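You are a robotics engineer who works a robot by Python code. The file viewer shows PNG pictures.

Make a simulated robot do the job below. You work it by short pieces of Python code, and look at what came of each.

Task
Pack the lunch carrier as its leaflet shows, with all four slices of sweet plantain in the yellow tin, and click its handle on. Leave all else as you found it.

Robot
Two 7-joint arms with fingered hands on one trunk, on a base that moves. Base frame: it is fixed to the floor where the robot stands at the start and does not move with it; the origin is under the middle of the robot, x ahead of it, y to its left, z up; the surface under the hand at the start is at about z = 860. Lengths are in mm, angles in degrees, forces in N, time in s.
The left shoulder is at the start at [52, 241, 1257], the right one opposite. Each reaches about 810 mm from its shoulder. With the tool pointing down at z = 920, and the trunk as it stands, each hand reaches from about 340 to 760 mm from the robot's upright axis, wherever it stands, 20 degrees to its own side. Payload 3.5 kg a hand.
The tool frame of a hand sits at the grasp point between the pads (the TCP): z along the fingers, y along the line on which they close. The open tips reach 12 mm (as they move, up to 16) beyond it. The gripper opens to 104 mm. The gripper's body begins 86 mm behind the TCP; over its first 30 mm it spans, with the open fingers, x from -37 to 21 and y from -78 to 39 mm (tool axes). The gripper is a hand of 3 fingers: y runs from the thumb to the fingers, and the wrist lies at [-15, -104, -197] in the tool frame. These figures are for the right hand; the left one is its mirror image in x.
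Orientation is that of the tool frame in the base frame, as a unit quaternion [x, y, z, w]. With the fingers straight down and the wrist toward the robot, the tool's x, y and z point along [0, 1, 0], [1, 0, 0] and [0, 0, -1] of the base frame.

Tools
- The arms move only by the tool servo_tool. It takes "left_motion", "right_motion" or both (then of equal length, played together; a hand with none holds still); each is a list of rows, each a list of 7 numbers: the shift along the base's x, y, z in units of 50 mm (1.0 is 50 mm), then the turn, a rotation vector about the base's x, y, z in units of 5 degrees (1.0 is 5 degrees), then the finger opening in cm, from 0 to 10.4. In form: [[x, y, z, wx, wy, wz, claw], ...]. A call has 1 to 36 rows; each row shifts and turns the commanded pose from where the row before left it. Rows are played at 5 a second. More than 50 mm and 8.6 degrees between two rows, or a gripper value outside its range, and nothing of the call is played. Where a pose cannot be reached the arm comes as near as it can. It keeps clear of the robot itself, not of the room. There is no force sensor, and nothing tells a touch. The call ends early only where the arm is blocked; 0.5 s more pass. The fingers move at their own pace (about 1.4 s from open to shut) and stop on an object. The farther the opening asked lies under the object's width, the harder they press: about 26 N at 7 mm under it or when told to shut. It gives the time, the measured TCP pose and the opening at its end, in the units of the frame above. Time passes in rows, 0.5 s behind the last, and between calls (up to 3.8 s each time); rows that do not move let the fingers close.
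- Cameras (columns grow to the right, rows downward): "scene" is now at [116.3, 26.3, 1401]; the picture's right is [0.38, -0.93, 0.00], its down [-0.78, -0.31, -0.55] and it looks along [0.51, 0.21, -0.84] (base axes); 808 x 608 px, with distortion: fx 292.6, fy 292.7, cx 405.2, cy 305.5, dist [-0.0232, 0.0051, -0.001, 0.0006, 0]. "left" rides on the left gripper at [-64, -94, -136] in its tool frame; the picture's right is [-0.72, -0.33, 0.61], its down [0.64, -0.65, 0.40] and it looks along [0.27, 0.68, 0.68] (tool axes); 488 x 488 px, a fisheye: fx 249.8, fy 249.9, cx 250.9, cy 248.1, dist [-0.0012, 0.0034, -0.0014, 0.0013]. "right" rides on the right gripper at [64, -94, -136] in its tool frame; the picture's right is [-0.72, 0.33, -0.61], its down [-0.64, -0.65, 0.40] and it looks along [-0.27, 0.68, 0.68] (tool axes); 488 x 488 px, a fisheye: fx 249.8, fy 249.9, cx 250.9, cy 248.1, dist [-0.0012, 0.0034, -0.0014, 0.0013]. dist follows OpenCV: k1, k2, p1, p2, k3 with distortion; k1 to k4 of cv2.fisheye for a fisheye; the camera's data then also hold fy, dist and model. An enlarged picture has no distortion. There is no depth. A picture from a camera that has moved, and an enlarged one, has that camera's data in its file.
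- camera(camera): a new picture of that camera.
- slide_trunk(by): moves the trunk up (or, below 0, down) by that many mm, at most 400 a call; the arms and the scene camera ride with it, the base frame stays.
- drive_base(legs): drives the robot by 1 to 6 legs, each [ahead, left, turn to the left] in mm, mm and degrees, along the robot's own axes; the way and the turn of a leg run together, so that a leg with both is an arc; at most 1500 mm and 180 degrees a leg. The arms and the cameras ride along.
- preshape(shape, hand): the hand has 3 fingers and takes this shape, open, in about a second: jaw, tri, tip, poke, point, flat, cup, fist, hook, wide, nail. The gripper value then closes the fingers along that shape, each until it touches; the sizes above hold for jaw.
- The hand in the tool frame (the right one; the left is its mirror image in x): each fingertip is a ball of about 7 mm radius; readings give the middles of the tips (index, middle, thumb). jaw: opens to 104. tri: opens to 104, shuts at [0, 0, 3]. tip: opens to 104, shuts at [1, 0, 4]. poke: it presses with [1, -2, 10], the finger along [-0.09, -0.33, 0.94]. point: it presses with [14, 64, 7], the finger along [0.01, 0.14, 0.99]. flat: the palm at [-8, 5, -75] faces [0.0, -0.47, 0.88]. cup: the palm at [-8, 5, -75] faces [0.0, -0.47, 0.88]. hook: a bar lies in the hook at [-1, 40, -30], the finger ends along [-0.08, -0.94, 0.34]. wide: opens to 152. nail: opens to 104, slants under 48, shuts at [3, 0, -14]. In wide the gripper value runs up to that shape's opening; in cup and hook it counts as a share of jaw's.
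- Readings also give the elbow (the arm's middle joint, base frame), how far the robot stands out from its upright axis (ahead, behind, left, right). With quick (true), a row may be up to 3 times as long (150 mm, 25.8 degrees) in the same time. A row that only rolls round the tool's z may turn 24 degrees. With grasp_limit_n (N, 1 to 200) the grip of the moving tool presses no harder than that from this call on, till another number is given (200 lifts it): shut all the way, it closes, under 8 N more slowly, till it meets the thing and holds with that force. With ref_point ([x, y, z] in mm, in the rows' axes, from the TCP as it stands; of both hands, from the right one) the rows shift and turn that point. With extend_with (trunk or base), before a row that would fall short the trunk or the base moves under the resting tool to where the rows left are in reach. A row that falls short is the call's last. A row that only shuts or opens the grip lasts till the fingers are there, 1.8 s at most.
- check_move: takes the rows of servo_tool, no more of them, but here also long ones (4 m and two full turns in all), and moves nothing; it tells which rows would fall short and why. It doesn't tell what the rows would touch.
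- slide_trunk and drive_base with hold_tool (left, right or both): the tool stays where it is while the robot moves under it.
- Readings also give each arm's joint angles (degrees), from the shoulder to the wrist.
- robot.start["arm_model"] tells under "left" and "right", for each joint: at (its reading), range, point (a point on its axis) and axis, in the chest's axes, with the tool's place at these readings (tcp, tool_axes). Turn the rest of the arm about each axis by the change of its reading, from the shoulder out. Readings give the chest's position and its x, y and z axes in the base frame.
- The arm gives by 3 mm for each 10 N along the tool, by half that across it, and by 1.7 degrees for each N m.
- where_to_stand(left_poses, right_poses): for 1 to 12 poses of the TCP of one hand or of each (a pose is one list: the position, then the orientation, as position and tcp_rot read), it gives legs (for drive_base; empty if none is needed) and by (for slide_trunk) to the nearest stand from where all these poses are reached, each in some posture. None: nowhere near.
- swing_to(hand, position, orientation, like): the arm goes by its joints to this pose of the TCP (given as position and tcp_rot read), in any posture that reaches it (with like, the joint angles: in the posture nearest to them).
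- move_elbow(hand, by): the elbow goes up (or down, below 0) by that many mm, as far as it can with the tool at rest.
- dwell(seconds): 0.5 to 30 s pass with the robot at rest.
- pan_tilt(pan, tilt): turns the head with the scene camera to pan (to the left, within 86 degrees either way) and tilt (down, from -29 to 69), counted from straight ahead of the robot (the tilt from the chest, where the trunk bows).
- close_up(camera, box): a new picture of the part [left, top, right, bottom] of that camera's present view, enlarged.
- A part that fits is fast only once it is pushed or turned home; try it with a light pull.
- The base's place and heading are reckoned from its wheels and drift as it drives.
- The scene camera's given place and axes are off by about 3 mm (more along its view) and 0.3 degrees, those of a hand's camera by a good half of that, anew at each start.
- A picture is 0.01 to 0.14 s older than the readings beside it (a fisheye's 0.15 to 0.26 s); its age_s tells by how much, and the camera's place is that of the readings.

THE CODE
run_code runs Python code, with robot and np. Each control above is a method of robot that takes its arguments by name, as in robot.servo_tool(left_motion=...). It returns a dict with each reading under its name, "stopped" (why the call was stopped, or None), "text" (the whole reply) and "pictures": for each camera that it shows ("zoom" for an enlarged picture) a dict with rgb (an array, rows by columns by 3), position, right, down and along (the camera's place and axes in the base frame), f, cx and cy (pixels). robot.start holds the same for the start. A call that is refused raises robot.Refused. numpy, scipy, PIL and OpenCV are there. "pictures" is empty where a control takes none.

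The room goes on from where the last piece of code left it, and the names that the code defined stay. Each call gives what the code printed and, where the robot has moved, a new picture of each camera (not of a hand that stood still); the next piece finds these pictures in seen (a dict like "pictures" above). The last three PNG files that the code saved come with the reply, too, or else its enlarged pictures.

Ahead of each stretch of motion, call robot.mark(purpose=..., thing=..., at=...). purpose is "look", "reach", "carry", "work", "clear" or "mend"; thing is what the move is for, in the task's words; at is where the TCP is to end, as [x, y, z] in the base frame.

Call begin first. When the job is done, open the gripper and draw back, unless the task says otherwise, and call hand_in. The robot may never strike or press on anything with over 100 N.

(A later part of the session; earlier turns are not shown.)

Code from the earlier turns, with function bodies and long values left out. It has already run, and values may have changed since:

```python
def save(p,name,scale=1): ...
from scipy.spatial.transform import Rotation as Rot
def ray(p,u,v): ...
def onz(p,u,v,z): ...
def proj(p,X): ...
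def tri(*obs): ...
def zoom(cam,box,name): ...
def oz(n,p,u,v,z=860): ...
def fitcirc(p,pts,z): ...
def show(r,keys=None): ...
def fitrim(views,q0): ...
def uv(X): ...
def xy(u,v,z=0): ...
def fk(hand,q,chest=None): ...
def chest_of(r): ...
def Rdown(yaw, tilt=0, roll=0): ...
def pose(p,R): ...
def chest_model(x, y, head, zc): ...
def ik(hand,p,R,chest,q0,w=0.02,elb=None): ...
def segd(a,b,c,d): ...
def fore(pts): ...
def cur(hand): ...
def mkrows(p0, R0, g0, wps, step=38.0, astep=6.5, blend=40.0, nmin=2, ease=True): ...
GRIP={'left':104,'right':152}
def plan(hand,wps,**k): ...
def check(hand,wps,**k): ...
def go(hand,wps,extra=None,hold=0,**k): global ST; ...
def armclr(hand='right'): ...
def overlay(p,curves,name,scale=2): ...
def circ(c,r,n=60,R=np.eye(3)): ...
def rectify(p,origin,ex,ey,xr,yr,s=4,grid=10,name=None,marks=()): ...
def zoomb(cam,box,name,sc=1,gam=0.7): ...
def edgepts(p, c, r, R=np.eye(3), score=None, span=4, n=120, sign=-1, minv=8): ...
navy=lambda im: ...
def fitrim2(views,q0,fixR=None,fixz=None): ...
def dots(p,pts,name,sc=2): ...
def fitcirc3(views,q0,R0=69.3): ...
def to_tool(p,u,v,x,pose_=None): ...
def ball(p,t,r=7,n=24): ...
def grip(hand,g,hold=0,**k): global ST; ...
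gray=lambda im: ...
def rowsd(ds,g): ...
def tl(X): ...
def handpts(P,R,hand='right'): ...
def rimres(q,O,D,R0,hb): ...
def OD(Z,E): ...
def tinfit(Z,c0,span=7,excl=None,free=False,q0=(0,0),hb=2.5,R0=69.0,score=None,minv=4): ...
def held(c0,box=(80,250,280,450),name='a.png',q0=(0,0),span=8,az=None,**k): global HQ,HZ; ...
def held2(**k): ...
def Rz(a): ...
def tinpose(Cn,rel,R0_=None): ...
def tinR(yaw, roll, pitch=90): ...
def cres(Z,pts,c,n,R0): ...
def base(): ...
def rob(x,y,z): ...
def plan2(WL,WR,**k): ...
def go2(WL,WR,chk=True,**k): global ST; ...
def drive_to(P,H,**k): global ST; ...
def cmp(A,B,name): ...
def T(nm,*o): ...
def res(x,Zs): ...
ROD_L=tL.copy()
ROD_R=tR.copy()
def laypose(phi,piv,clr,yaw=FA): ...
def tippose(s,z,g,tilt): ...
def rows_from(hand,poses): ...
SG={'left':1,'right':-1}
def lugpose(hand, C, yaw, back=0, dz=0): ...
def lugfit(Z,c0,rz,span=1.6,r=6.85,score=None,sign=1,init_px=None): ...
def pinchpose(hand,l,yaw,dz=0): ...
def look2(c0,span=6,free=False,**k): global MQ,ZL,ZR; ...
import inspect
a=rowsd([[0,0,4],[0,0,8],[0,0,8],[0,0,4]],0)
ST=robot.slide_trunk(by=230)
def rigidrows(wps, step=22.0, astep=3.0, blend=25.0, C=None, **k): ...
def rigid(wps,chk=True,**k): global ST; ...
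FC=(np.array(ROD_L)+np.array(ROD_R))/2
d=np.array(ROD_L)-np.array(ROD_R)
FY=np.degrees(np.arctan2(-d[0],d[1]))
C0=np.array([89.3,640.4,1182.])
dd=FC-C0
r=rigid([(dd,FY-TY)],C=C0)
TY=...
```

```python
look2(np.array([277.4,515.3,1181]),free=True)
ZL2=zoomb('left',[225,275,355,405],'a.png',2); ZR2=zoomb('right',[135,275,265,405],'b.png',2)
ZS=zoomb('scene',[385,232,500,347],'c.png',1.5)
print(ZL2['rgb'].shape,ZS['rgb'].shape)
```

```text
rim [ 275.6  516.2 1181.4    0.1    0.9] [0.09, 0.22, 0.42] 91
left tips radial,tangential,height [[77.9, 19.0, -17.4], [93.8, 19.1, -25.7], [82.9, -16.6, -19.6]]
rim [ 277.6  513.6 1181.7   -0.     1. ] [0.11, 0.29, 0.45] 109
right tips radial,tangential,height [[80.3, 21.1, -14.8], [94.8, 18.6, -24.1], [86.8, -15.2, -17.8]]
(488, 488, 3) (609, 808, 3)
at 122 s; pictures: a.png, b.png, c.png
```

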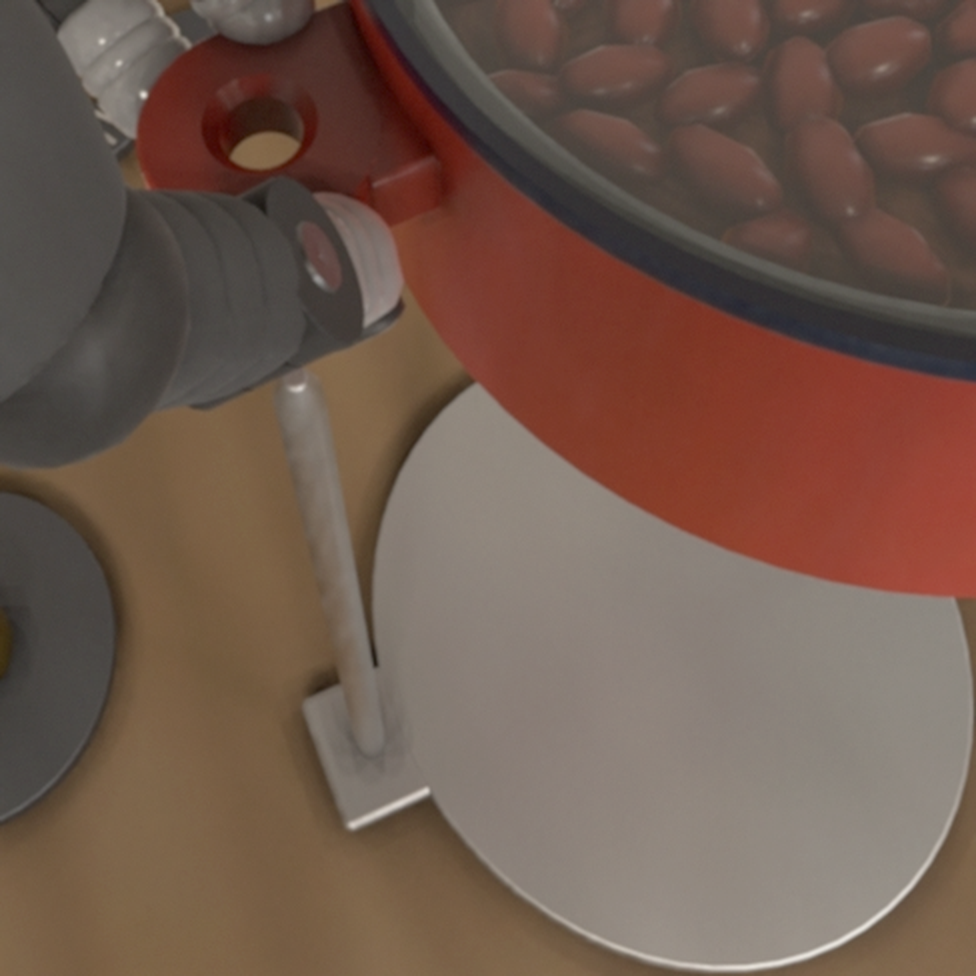

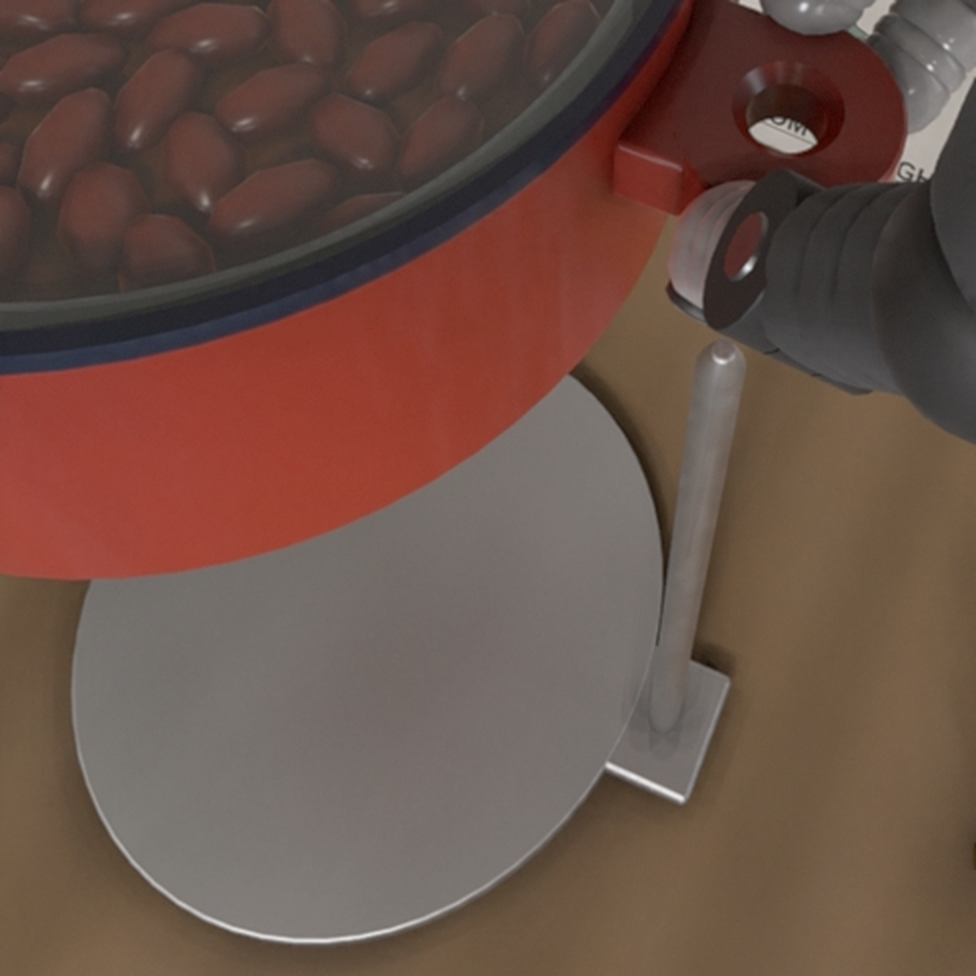

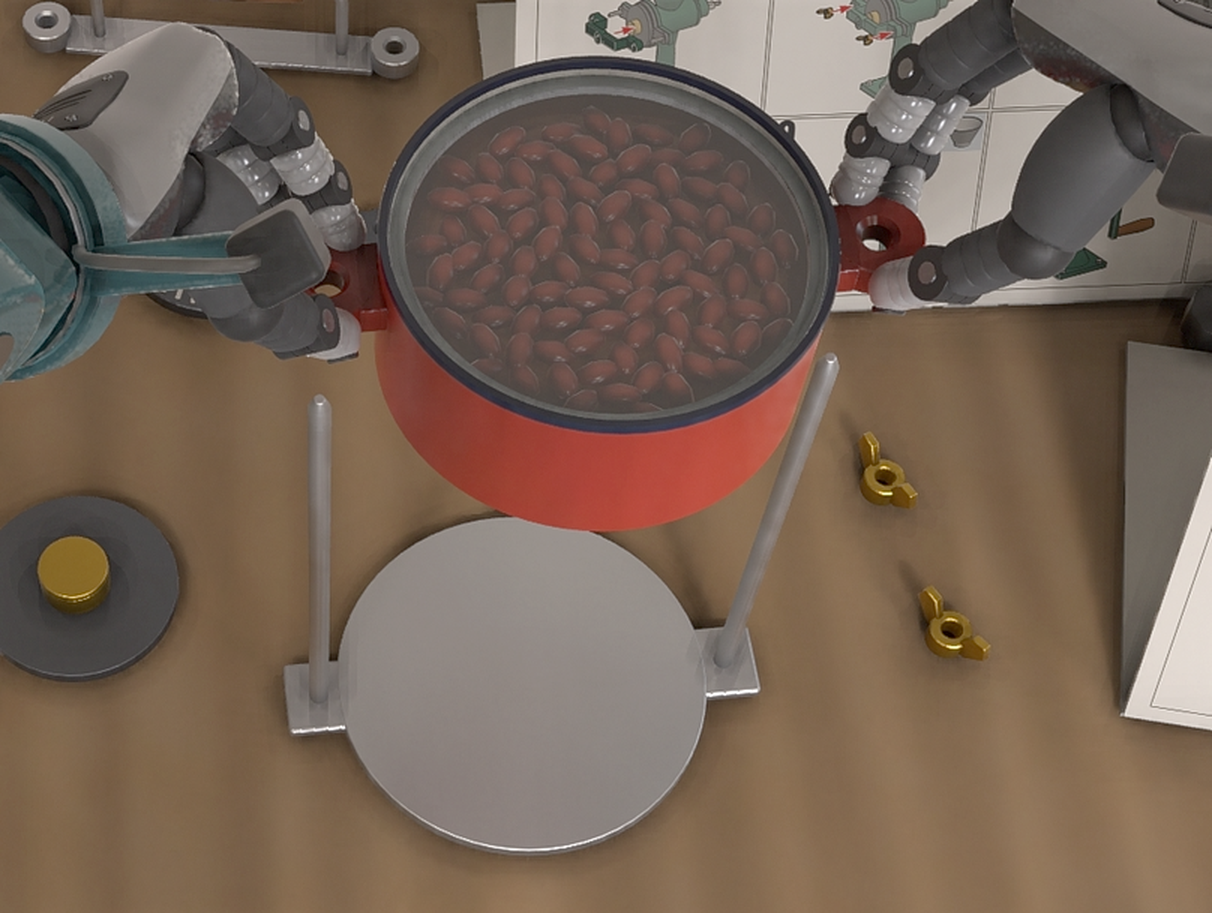

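```python
def px(x,y,s=2): return ((x+.5)/s-.5,(y+.5)/s-.5)
tl=T('tipL',(ZL2,*px(293,378)),(ZS,*px(319.5,399,1.5))); tr=T('tipR',(ZR2,*px(723,351)),(ZS,*px(832,357,1.5)))
T('baseL',(ZL2,*px(369,741)),(ZS,*px(318.5,696,1.5))); T('baseR',(ZR2,*px(664,722)),(ZS,*px(723,661,1.5)))
T('lugR',(ZR2,*px(788,108)),(ZS,*px(877,231,1.5)))
for z in (1098,1101,1104):
    print(z,'L',onz(ZL2,*px(293,378),z),onz(ZS,*px(319.5,399,1.5),z),'R',onz(ZR2,*px(723,351),z),onz(ZS,*px(832,357,1.5),z))
for z in (865,868):
    print(z,'base L',onz(ZL2,*px(369,741),z),onz(ZS,*px(318.5,696,1.5),z),'R',onz(ZR2,*px(664,722),z),onz(ZS,*px(723,661,1.5),z))
print('lugL',onz(ZL2,*px(260,124),MQ['left'][2]-12),'lugR',onz(ZR2,*px(788,108),MQ['right'][2]-12))
q,E=tinfit(ZS,np.array([277,515,1181.]),hb=3.7,free=True,span=9); print('scene lugR',onz(ZS,*px(877,231,1.5),q[2]-12))
print(ZL2['position'],ZR2['position'],ZS['position'])
```

```text
tipL [ 233.8  592.7 1123.3] table [ 401.2  495.  1123.3] [2.5, 2.5]
tipR [ 302.2  433.6 1116.8] table [ 418.6  322.7 1116.8] [0.7, 0.7]
baseL [240.4 594.8 883.5] table [408.1 495.  883.5] [3.1, 3.1]
baseR [302.7 433.9 888. ] table [419.2 322.8 888. ] [0.1, 0.1]
lugR [ 306.6  432.9 1178.4] table [ 422.6  320.7 1178.4] [1.7, 1.7]
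1098 L [ 243.4  597.4 1098. ] [ 250.4  594.9 1098. ] R [ 308.4  438.  1098. ] [ 316.1  432.8 1098. ]
1101 L [ 242.2  597.1 1101. ] [ 248.6  594.4 1101. ] R [ 307.3  437.3 1101. ] [ 314.  433. 1101.]
1104 L [ 240.9  596.8 1104. ] [ 246.8  593.9 1104. ] R [ 306.2  436.5 1104. ] [ 311.8  433.2 1104. ]
865 base L [243.2 598.6 865. ] [249.7 594.2 865. ] R [306.6 436.6 865. ] [314.8 432.8 865. ]
868 base L [242.5 598.5 868. ] [248.4 593.8 868. ] R [306.1 436.2 868. ] [313.3 433.  868. ]
lugL [ 243.4  594.6 1169.4] lugR [ 309.5  435.  1169.7]
rim [ 273.8  511.8 1192.6   -0.1    0.7] [0.07, 0.15, 0.22] 112
scene lugR [ 306.9  433.7 1180.6]
[ 151.   577.2 1314.9] [ 230.3  381.2 1315.5] [-153.2  478.7 1758.3]
at 122 s; pictures: none, as the robot has not moved
```

```python
robot.mark(purpose='carry',thing='red tin',at=[245,599,1115.])
r=rigid([((-1.3,2.1,-15),0),((-1.3,2.1,-50),0)],step=18,blend=5)
look2(np.array([276,517,1131.5]),free=True)
ZL2=zoomb('left',[225,265,335,375],'a.png',2); ZR2=zoomb('right',[160,265,270,375],'b.png',2)
ZS=zoomb('scene',[385,245,500,331],'c.png',1.5)
```

```text
5 rows
stopped None
left_position [245.7, 599.5, 1115.6]
left_grip_width 17.2
left_joint angles [14.8, 16.1, -38.2, 78.8, 6.1, -35.9, 67.5]
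left_elbow [-147.4, 778.3, 1342.6]
right_position [309.7, 432.8, 1116.8]
right_grip_width 19.3
right_joint angles [34.9, 11.7, -36.6, 44.5, 72.9, -37.5, -15.0]
right_elbow [14.7, 199.4, 1392.7]
chest position [-224.5, 459.0, 1621.0]
rim [ 275.6  518.6 1131.8   -0.7    1.2] [0.09, 0.26, 0.43] 97
left tips radial,tangential,height [[80.9, 18.9, -17.2], [93.3, 17.8, -25.9], [84.2, -18.0, -18.4]]
rim [ 276.8  514.2 1131.4   -0.9    1.2] [0.11, 0.3, 0.49] 109
right tips radial,tangential,height [[81.5, 20.1, -15.4], [94.6, 17.4, -23.7], [86.6, -16.3, -17.5]]
at 124 s; pictures: scene, right, left, a.png, b.png, c.png
```

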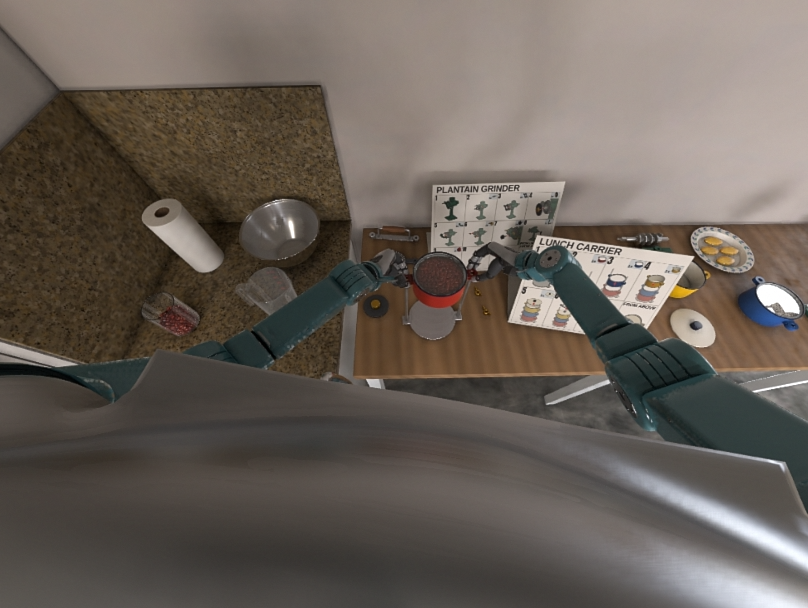

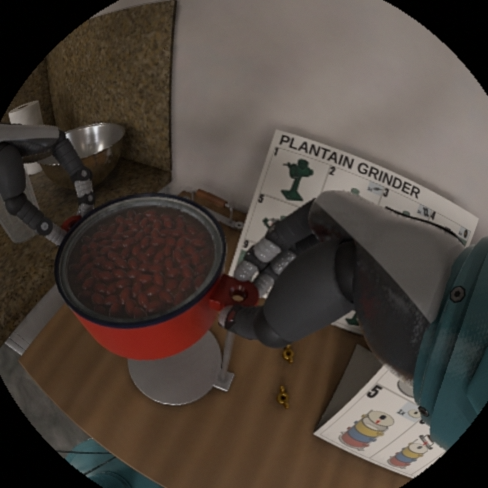

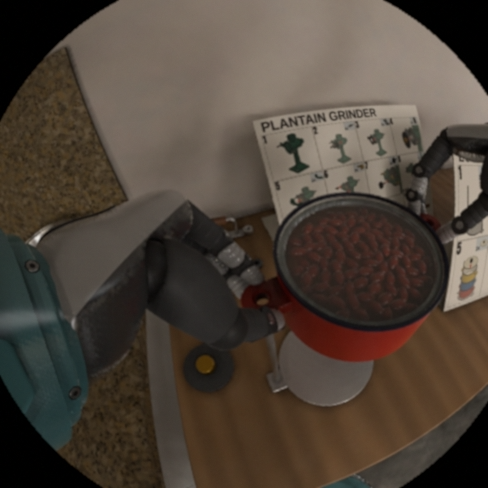

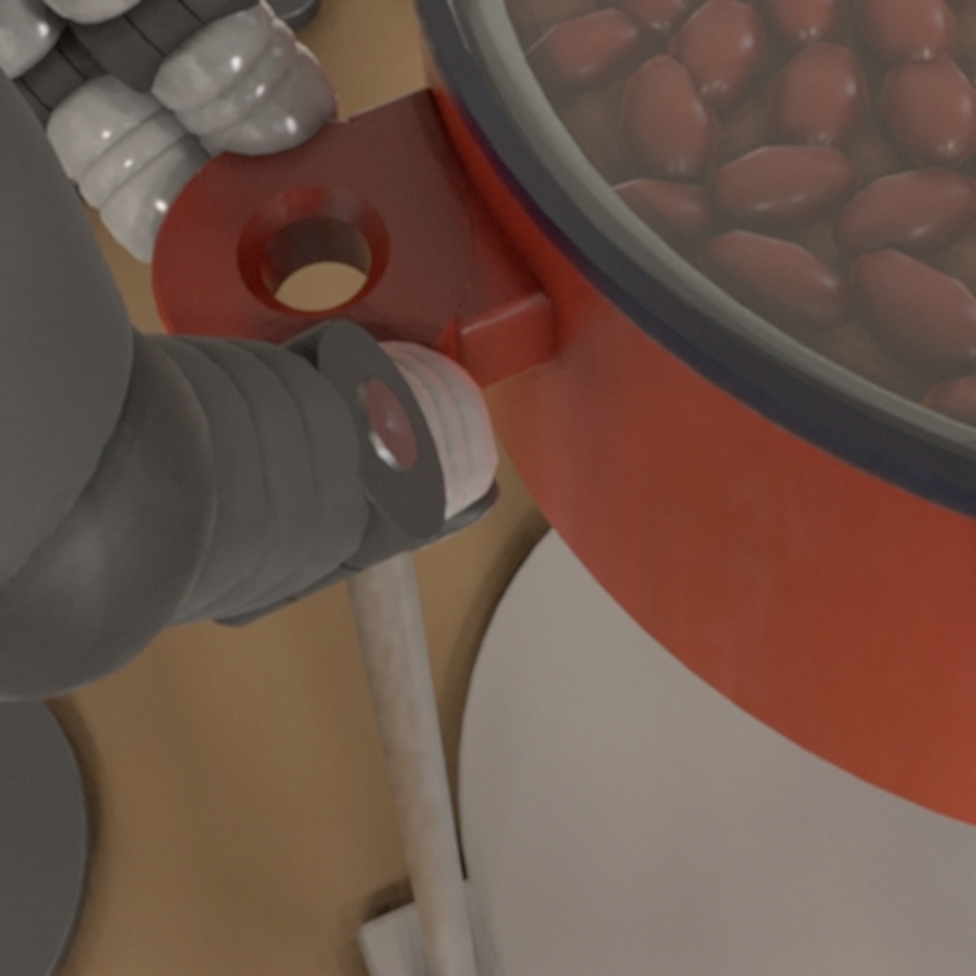

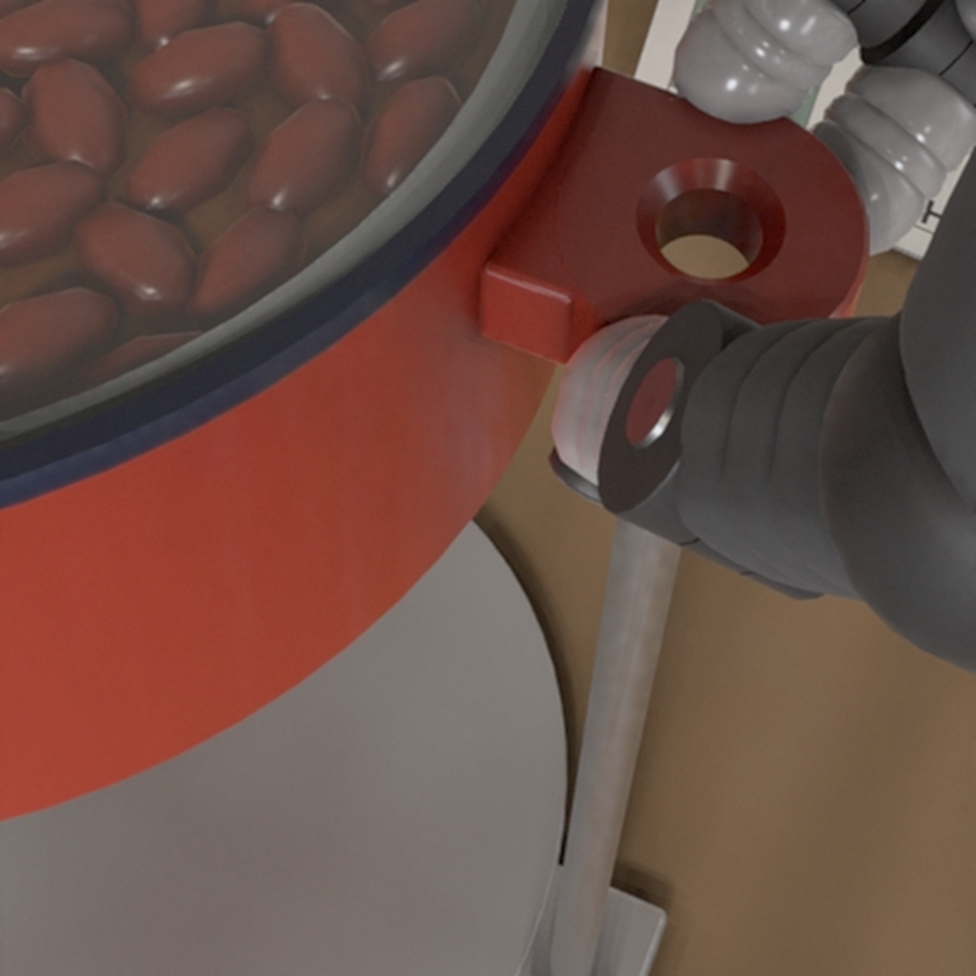

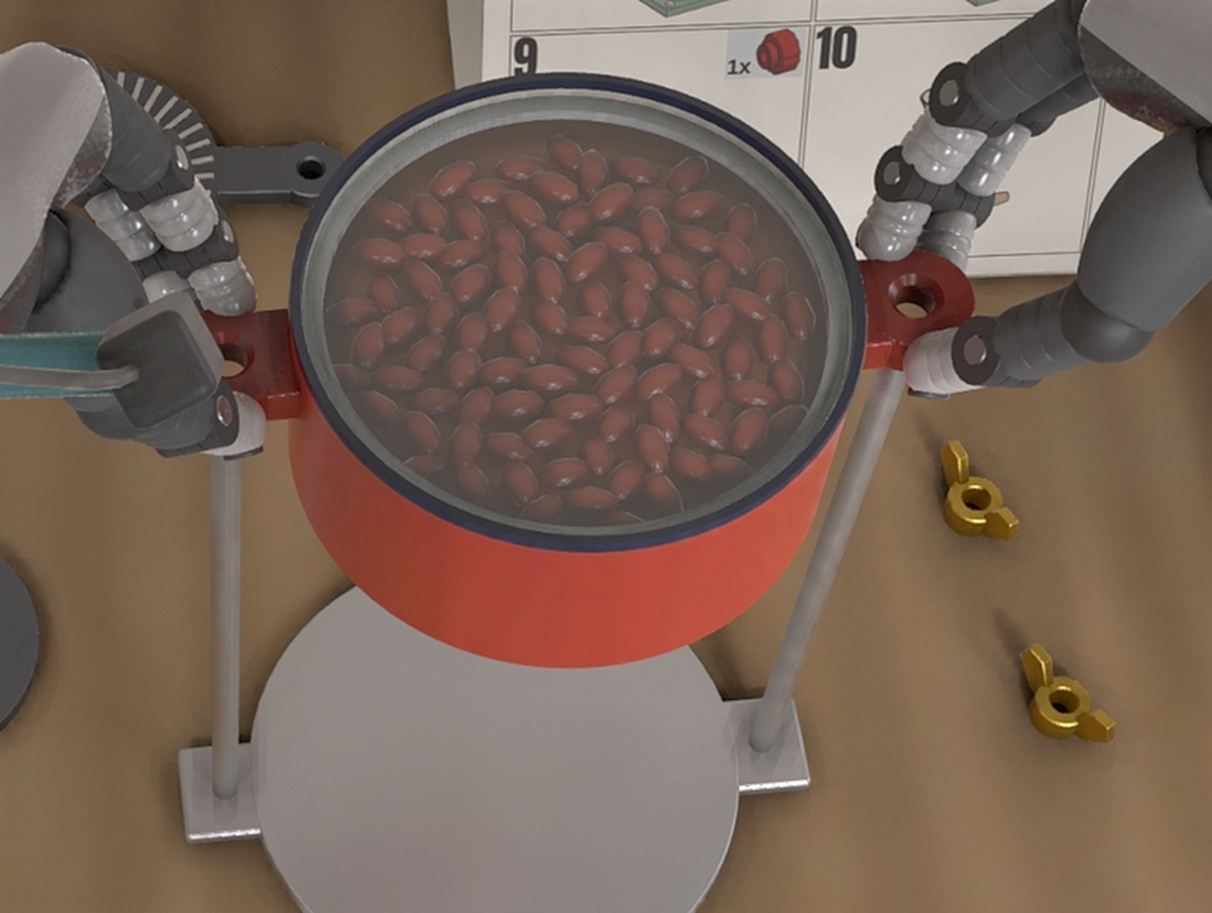

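```python
robot.mark(purpose='carry',thing='red tin',at=[245,599,1080.])
r=rigid([((-0.7,0,-5),0),((-0.7,0,-35),0)],step=8,blend=2)
look2(np.array([276,517,1096.5]),free=True)
ZS=zoomb('scene',[385,245,500,331],'c.png',1.2)
```

```text
6 rows
stopped None
left_position [244.9, 599.1, 1082.6]
left_grip_width 17.4
left_joint angles [15.0, 13.4, -37.9, 70.1, 4.4, -29.1, 67.2]
left_elbow [-138.1, 762.0, 1339.8]
right_position [308.2, 433.4, 1083.5]
right_grip_width 18.9
right_joint angles [38.8, 4.8, -30.7, 25.0, 82.2, -35.5, -35.6]
right_elbow [29.9, 239.3, 1401.2]
chest position [-224.7, 459.0, 1621.0]
rim [ 274.5  517.6 1098.    -0.1    1. ] [0.12, 0.24, 0.44] 91
left tips radial,tangential,height [[76.2, 18.3, -13.9], [93.8, 17.3, -24.0], [84.6, -17.5, -17.6]]
rim [ 275.6  515.1 1097.5   -0.3    0.8] [0.08, 0.21, 0.42] 108
right tips radial,tangential,height [[81.6, 19.7, -14.9], [94.7, 17.0, -23.2], [86.7, -16.7, -16.9]]
at 126 s; pictures: scene, right, left, a.png, b.png, c.png
```

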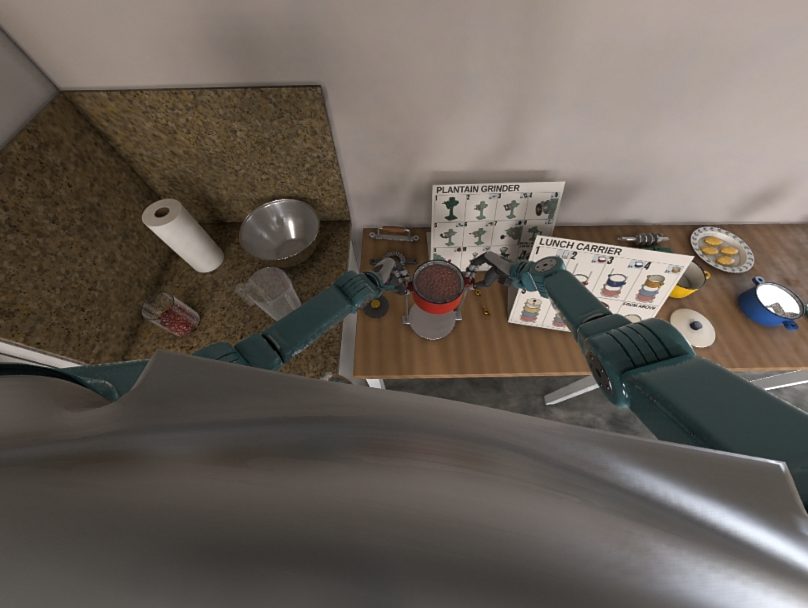

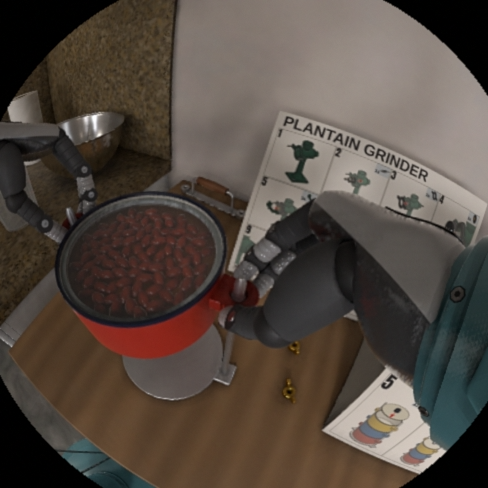

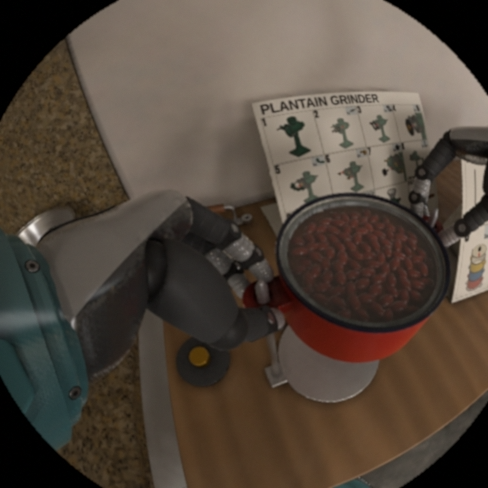

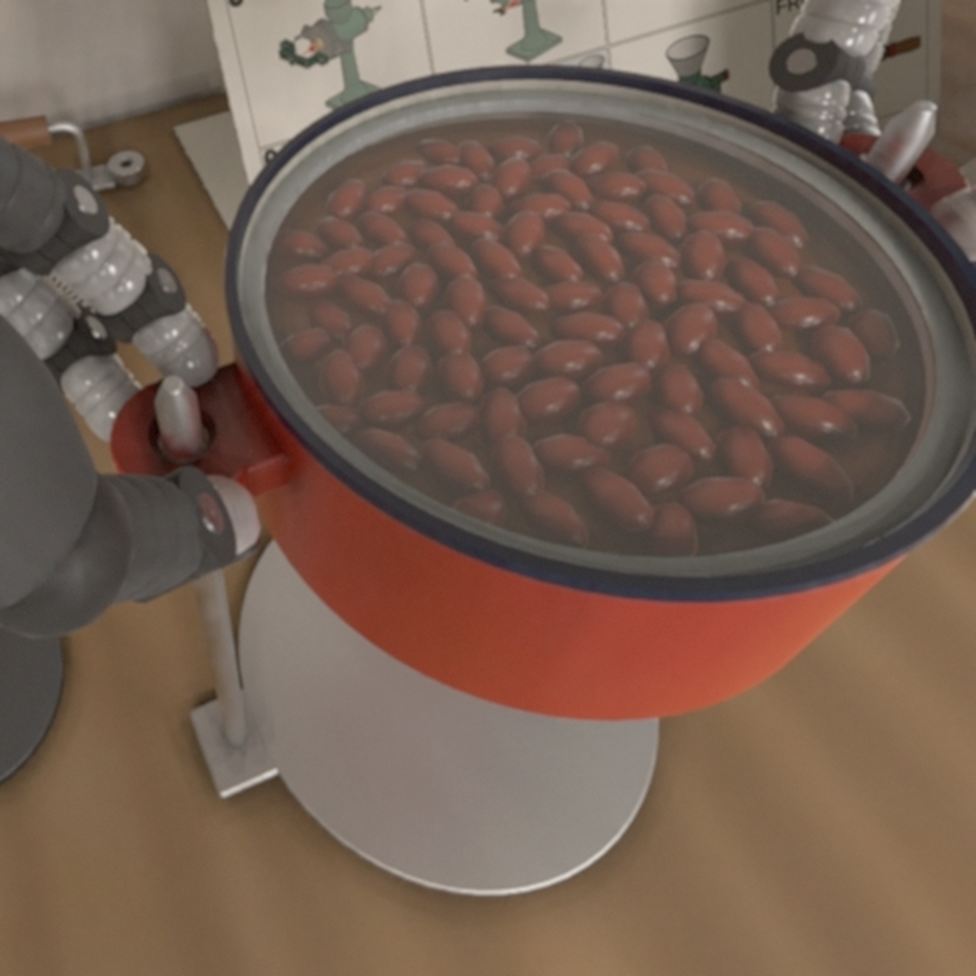

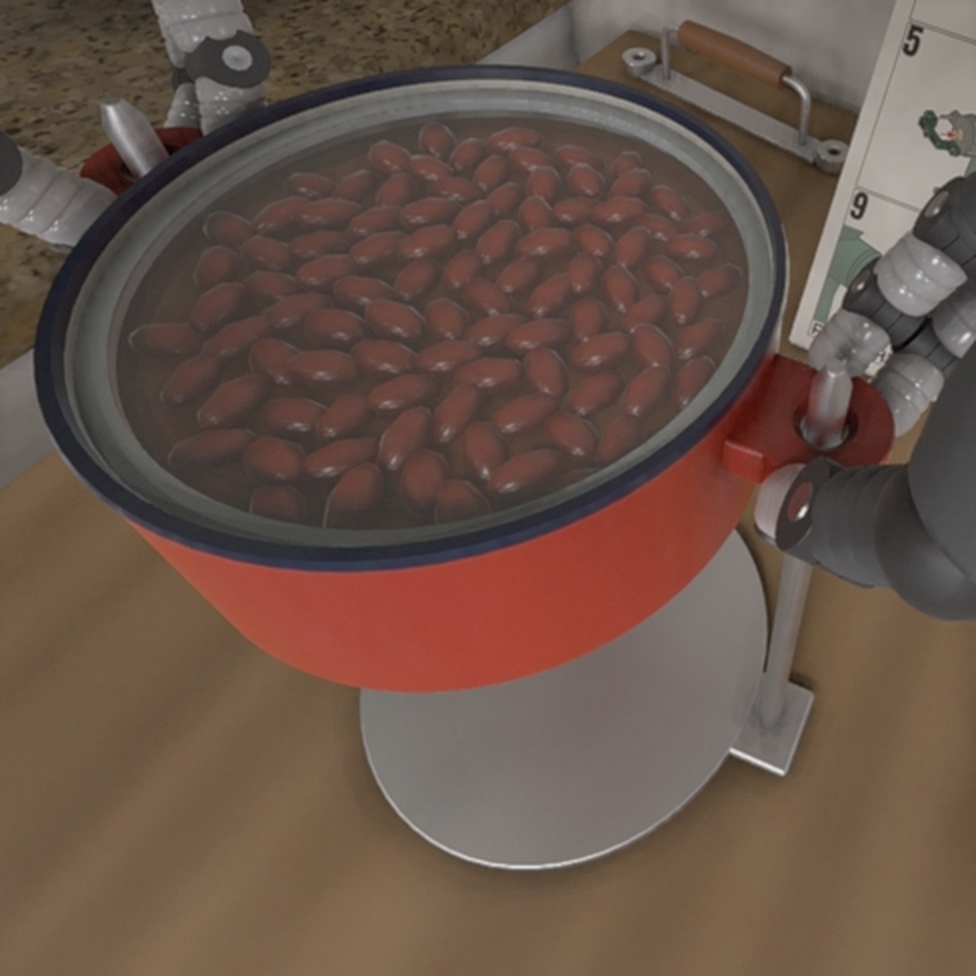

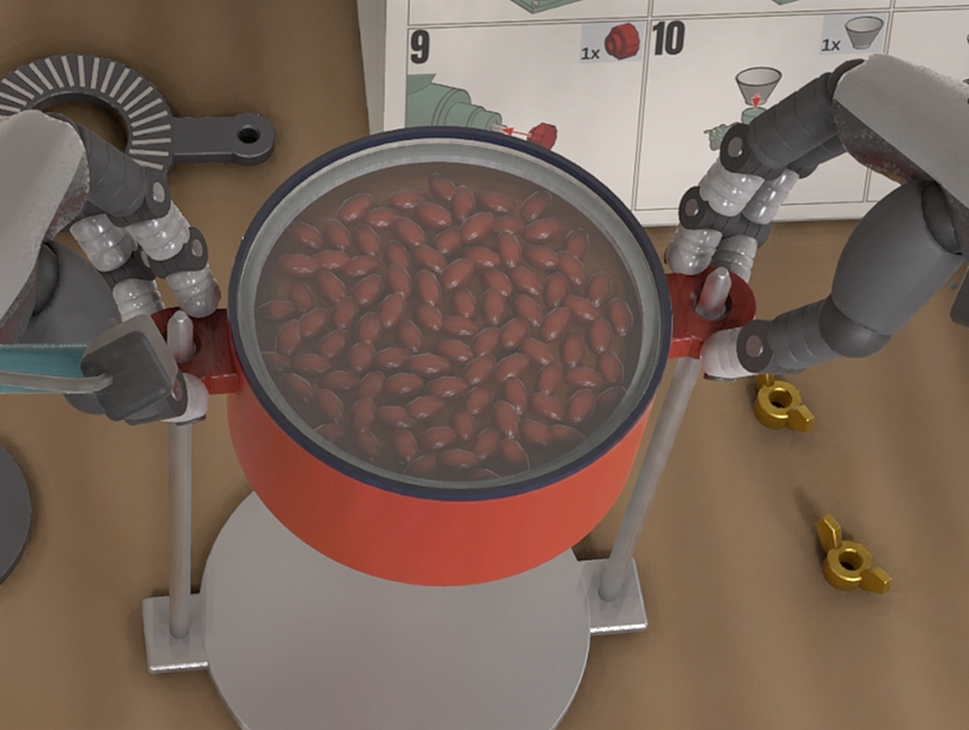

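```python
robot.mark(purpose='carry',thing='red tin',at=[245,599,925.])
ST=robot.slide_trunk(by=-157)
show(ST,['position','grip','joint ang','trunk'])
look2(np.array([275,516,941]),free=True)
ZS=zoomb('scene',[385,240,515,338],'c.png',1.2)
```

```text
stopped None
left_position [249.9, 596.0, 938.2]
left_grip_width 5.3
left_joint angles [9.4, 3.9, -20.2, 72.8, 8.9, -31.0, 43.3]
right_position [311.1, 432.4, 929.0]
right_grip_width 10.2
right_joint angles [36.4, 0.9, -9.3, 28.4, 61.5, -40.8, -36.1]
chest position [-223.3, 458.5, 1464.3]
trunk travel left (down, up) [-558.0, 196.0]
rim [271.4 521.5 938.4   0.4   0.2] [0.06, 0.12, 0.47] 77
left tips radial,tangential,height [[71.0, 10.8, 1.8], [85.5, 13.0, -6.8], [70.0, 4.0, 4.2]]
rim [272.3 517.8 935.5  -0.2   0.3] [0.06, 0.11, 0.19] 101
right tips radial,tangential,height [[87.0, 9.9, -3.5], [102.2, 12.0, -13.8], [97.1, 7.3, -3.2]]
at 128 s; pictures: scene, right, left, a.png, b.png, c.png
```

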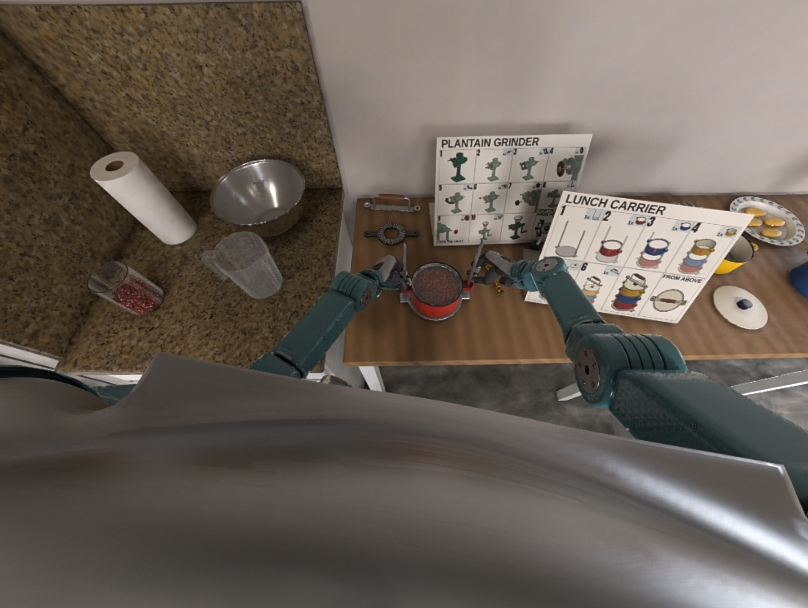

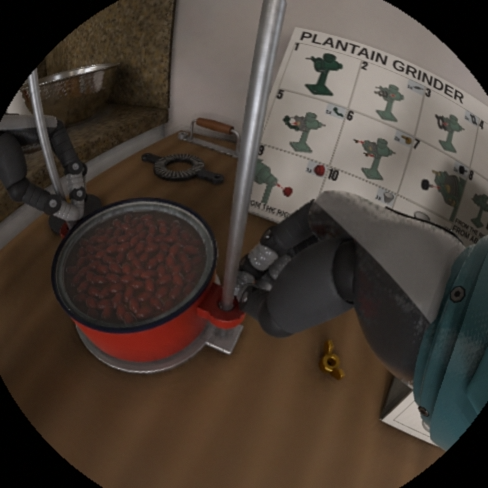

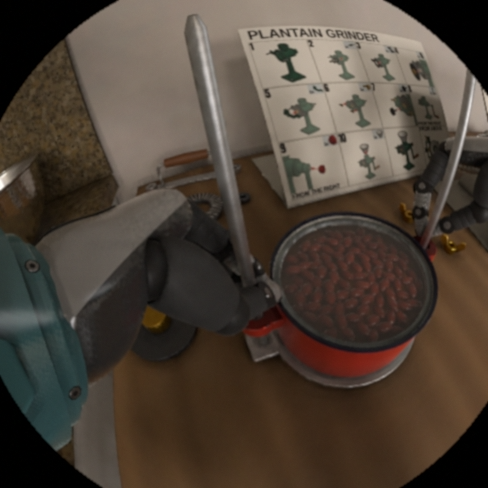

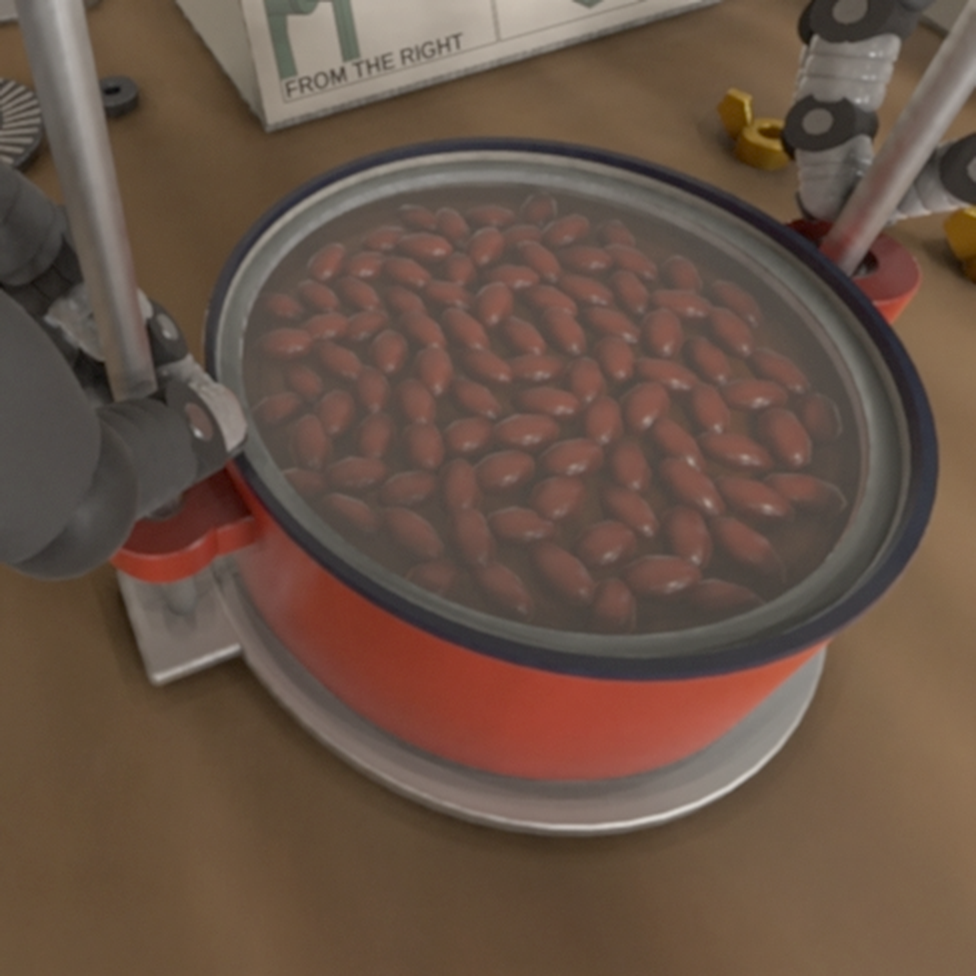

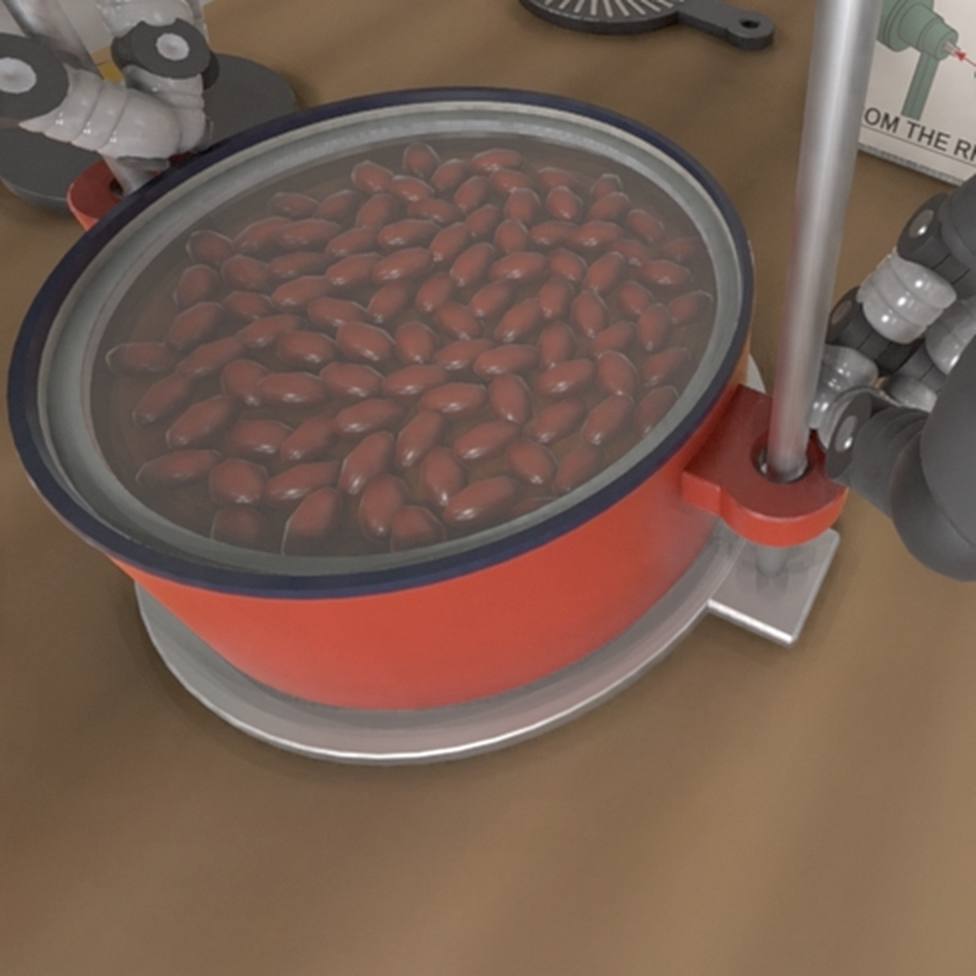

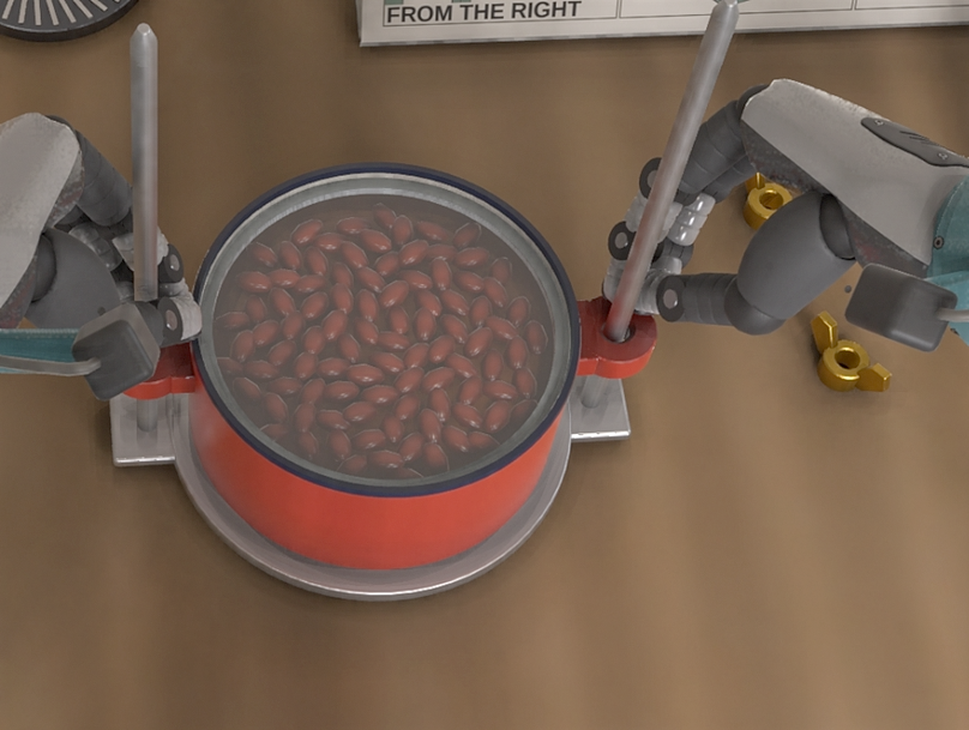

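```python
robot.mark(purpose='clear',thing='red tin',at=[225,660,985.])
Xt=Rdown(TY)[:,0]; Yt=Rdown(TY)[:,1]
oL=SG['left']*Xt; oR=SG['right']*Xt
a=rowsd([[0,0,13],[0,0,0]],56)+rowsd([oL*12+[0,0,6],oL*24+[0,0,14],oL*20+[0,0,16],oL*6+[0,0,8]],56)
b=rowsd([[0,0,4],[0,0,0]],56)+rowsd([oR*10+[0,0,8],oR*16+[0,0,18],oR*10+[0,0,22],oR*2+[0,0,12]],56)
ST=robot.servo_tool(left_motion=a[:2],right_motion=b[:2]); GRIP['left']=GRIP['right']=56
show(ST,['position','grip','fingertips'])
if ST['left_grip_width']>45 and ST['right_grip_width']>45:
    ST=robot.servo_tool(left_motion=a[2:],right_motion=b[2:]); show(ST,['position','grip','joint ang'])
```

```text
stopped None
left_position [244.3, 598.4, 938.2]
left_grip_width 60.5
left_fingertips [[-6.4, 33.7, 4.0], [11.3, 35.1, 4.0], [1.5, -39.9, 3.3]]
right_position [305.7, 433.8, 928.4]
right_grip_width 60.8
right_fingertips [[6.2, 34.3, 4.1], [-11.1, 35.6, 4.5], [2.0, -41.8, 2.9]]
chest position [-223.6, 459.6, 1464.7]
stopped None
left_position [222.3, 658.8, 982.1]
left_grip_width 56.6
left_joint angles [5.8, 19.2, -23.6, 90.6, 16.7, -40.5, 50.2]
right_position [324.6, 397.0, 989.9]
right_grip_width 55.3
right_joint angles [31.1, 8.1, -11.3, 51.4, 55.4, -52.7, -18.8]
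chest position [-220.8, 459.9, 1465.3]
at 132 s; pictures: scene, right, left
```

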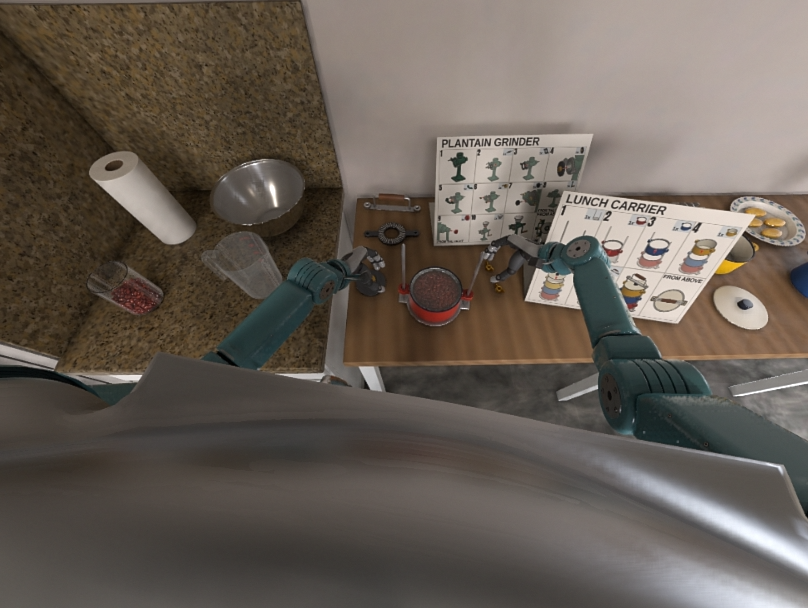

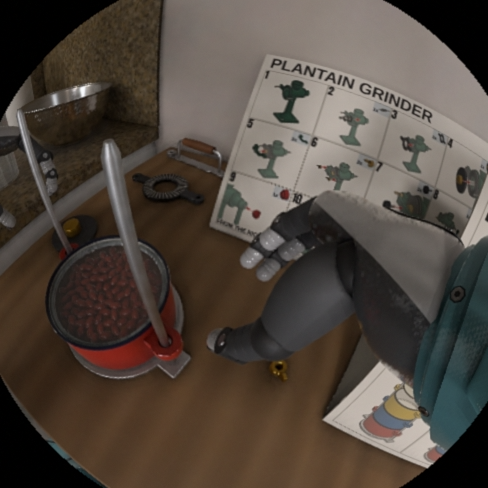

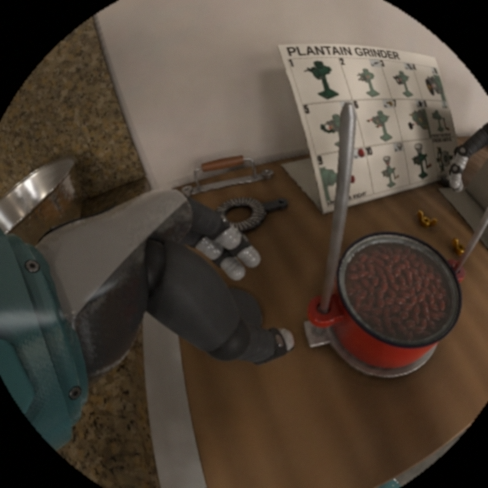

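```python
S=dict(seen['scene']); print(S['position'])
S2=dict(S); S2['position']=np.array([-153.2,478.7,1758.3])
for nm,p,z in (('lug far',(758,280),925),('lug near',(792,326),925),('rim c',(780,299),937),('lid knob',(696,326),905),('yellow lug',(707,274),925),('plate',(722,249),880)):
    print(nm,uv(onz(S2,*p,z)))
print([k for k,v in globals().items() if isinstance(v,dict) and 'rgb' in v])
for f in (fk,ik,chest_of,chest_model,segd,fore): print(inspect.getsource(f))
import os; print(sorted(os.listdir('.'))[-80:])
```

```text
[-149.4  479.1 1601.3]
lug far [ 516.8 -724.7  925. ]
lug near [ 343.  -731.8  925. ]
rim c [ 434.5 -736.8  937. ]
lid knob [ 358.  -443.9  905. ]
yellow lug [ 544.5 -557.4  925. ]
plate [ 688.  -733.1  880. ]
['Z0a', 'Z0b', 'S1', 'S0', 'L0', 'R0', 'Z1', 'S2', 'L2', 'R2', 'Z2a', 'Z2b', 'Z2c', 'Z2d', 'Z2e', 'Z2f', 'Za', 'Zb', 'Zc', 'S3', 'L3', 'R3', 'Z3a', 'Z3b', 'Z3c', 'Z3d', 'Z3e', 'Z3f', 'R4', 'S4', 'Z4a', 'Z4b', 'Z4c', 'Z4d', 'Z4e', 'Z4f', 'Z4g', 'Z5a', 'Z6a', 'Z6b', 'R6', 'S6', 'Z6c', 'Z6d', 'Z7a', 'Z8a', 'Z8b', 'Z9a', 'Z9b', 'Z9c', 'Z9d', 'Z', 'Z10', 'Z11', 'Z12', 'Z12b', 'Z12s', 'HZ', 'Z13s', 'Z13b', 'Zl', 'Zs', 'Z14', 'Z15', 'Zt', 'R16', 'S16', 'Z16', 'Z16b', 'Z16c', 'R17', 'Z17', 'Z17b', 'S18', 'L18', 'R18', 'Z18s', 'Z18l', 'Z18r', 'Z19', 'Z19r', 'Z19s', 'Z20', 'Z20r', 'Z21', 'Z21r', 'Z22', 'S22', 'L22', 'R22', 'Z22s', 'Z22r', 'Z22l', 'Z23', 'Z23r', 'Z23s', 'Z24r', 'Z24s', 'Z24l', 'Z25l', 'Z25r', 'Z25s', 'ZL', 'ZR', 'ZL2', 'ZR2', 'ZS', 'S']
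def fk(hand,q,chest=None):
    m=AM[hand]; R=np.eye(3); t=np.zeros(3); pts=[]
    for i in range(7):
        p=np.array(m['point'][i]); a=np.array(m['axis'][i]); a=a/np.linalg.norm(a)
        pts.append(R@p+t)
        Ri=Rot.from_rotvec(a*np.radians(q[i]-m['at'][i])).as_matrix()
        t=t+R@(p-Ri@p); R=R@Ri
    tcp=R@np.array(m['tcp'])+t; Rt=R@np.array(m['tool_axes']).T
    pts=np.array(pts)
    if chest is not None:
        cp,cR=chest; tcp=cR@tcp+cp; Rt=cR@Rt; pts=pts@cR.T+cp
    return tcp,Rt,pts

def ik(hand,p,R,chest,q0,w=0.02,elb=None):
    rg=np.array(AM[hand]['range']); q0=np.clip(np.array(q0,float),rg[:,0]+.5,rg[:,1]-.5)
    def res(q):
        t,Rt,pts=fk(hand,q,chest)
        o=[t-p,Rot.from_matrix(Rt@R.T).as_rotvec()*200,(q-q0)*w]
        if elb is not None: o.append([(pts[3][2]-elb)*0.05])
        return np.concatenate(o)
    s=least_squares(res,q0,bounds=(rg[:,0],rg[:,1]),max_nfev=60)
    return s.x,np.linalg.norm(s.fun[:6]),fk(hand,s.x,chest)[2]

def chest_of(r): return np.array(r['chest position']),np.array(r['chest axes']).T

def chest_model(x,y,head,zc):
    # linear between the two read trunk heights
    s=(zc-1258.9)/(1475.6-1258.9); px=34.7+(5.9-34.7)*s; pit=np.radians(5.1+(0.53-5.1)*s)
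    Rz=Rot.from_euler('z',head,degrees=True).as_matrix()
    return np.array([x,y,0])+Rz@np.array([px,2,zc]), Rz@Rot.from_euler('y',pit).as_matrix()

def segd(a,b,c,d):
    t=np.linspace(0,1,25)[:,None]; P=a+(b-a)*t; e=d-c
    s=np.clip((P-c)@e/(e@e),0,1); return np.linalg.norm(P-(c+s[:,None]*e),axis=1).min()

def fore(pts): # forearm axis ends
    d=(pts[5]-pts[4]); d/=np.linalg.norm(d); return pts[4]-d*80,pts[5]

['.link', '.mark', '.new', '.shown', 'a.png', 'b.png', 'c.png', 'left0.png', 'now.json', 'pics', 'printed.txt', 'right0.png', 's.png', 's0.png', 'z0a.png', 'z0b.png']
at 132 s; pictures: none, as the robot has not moved
```

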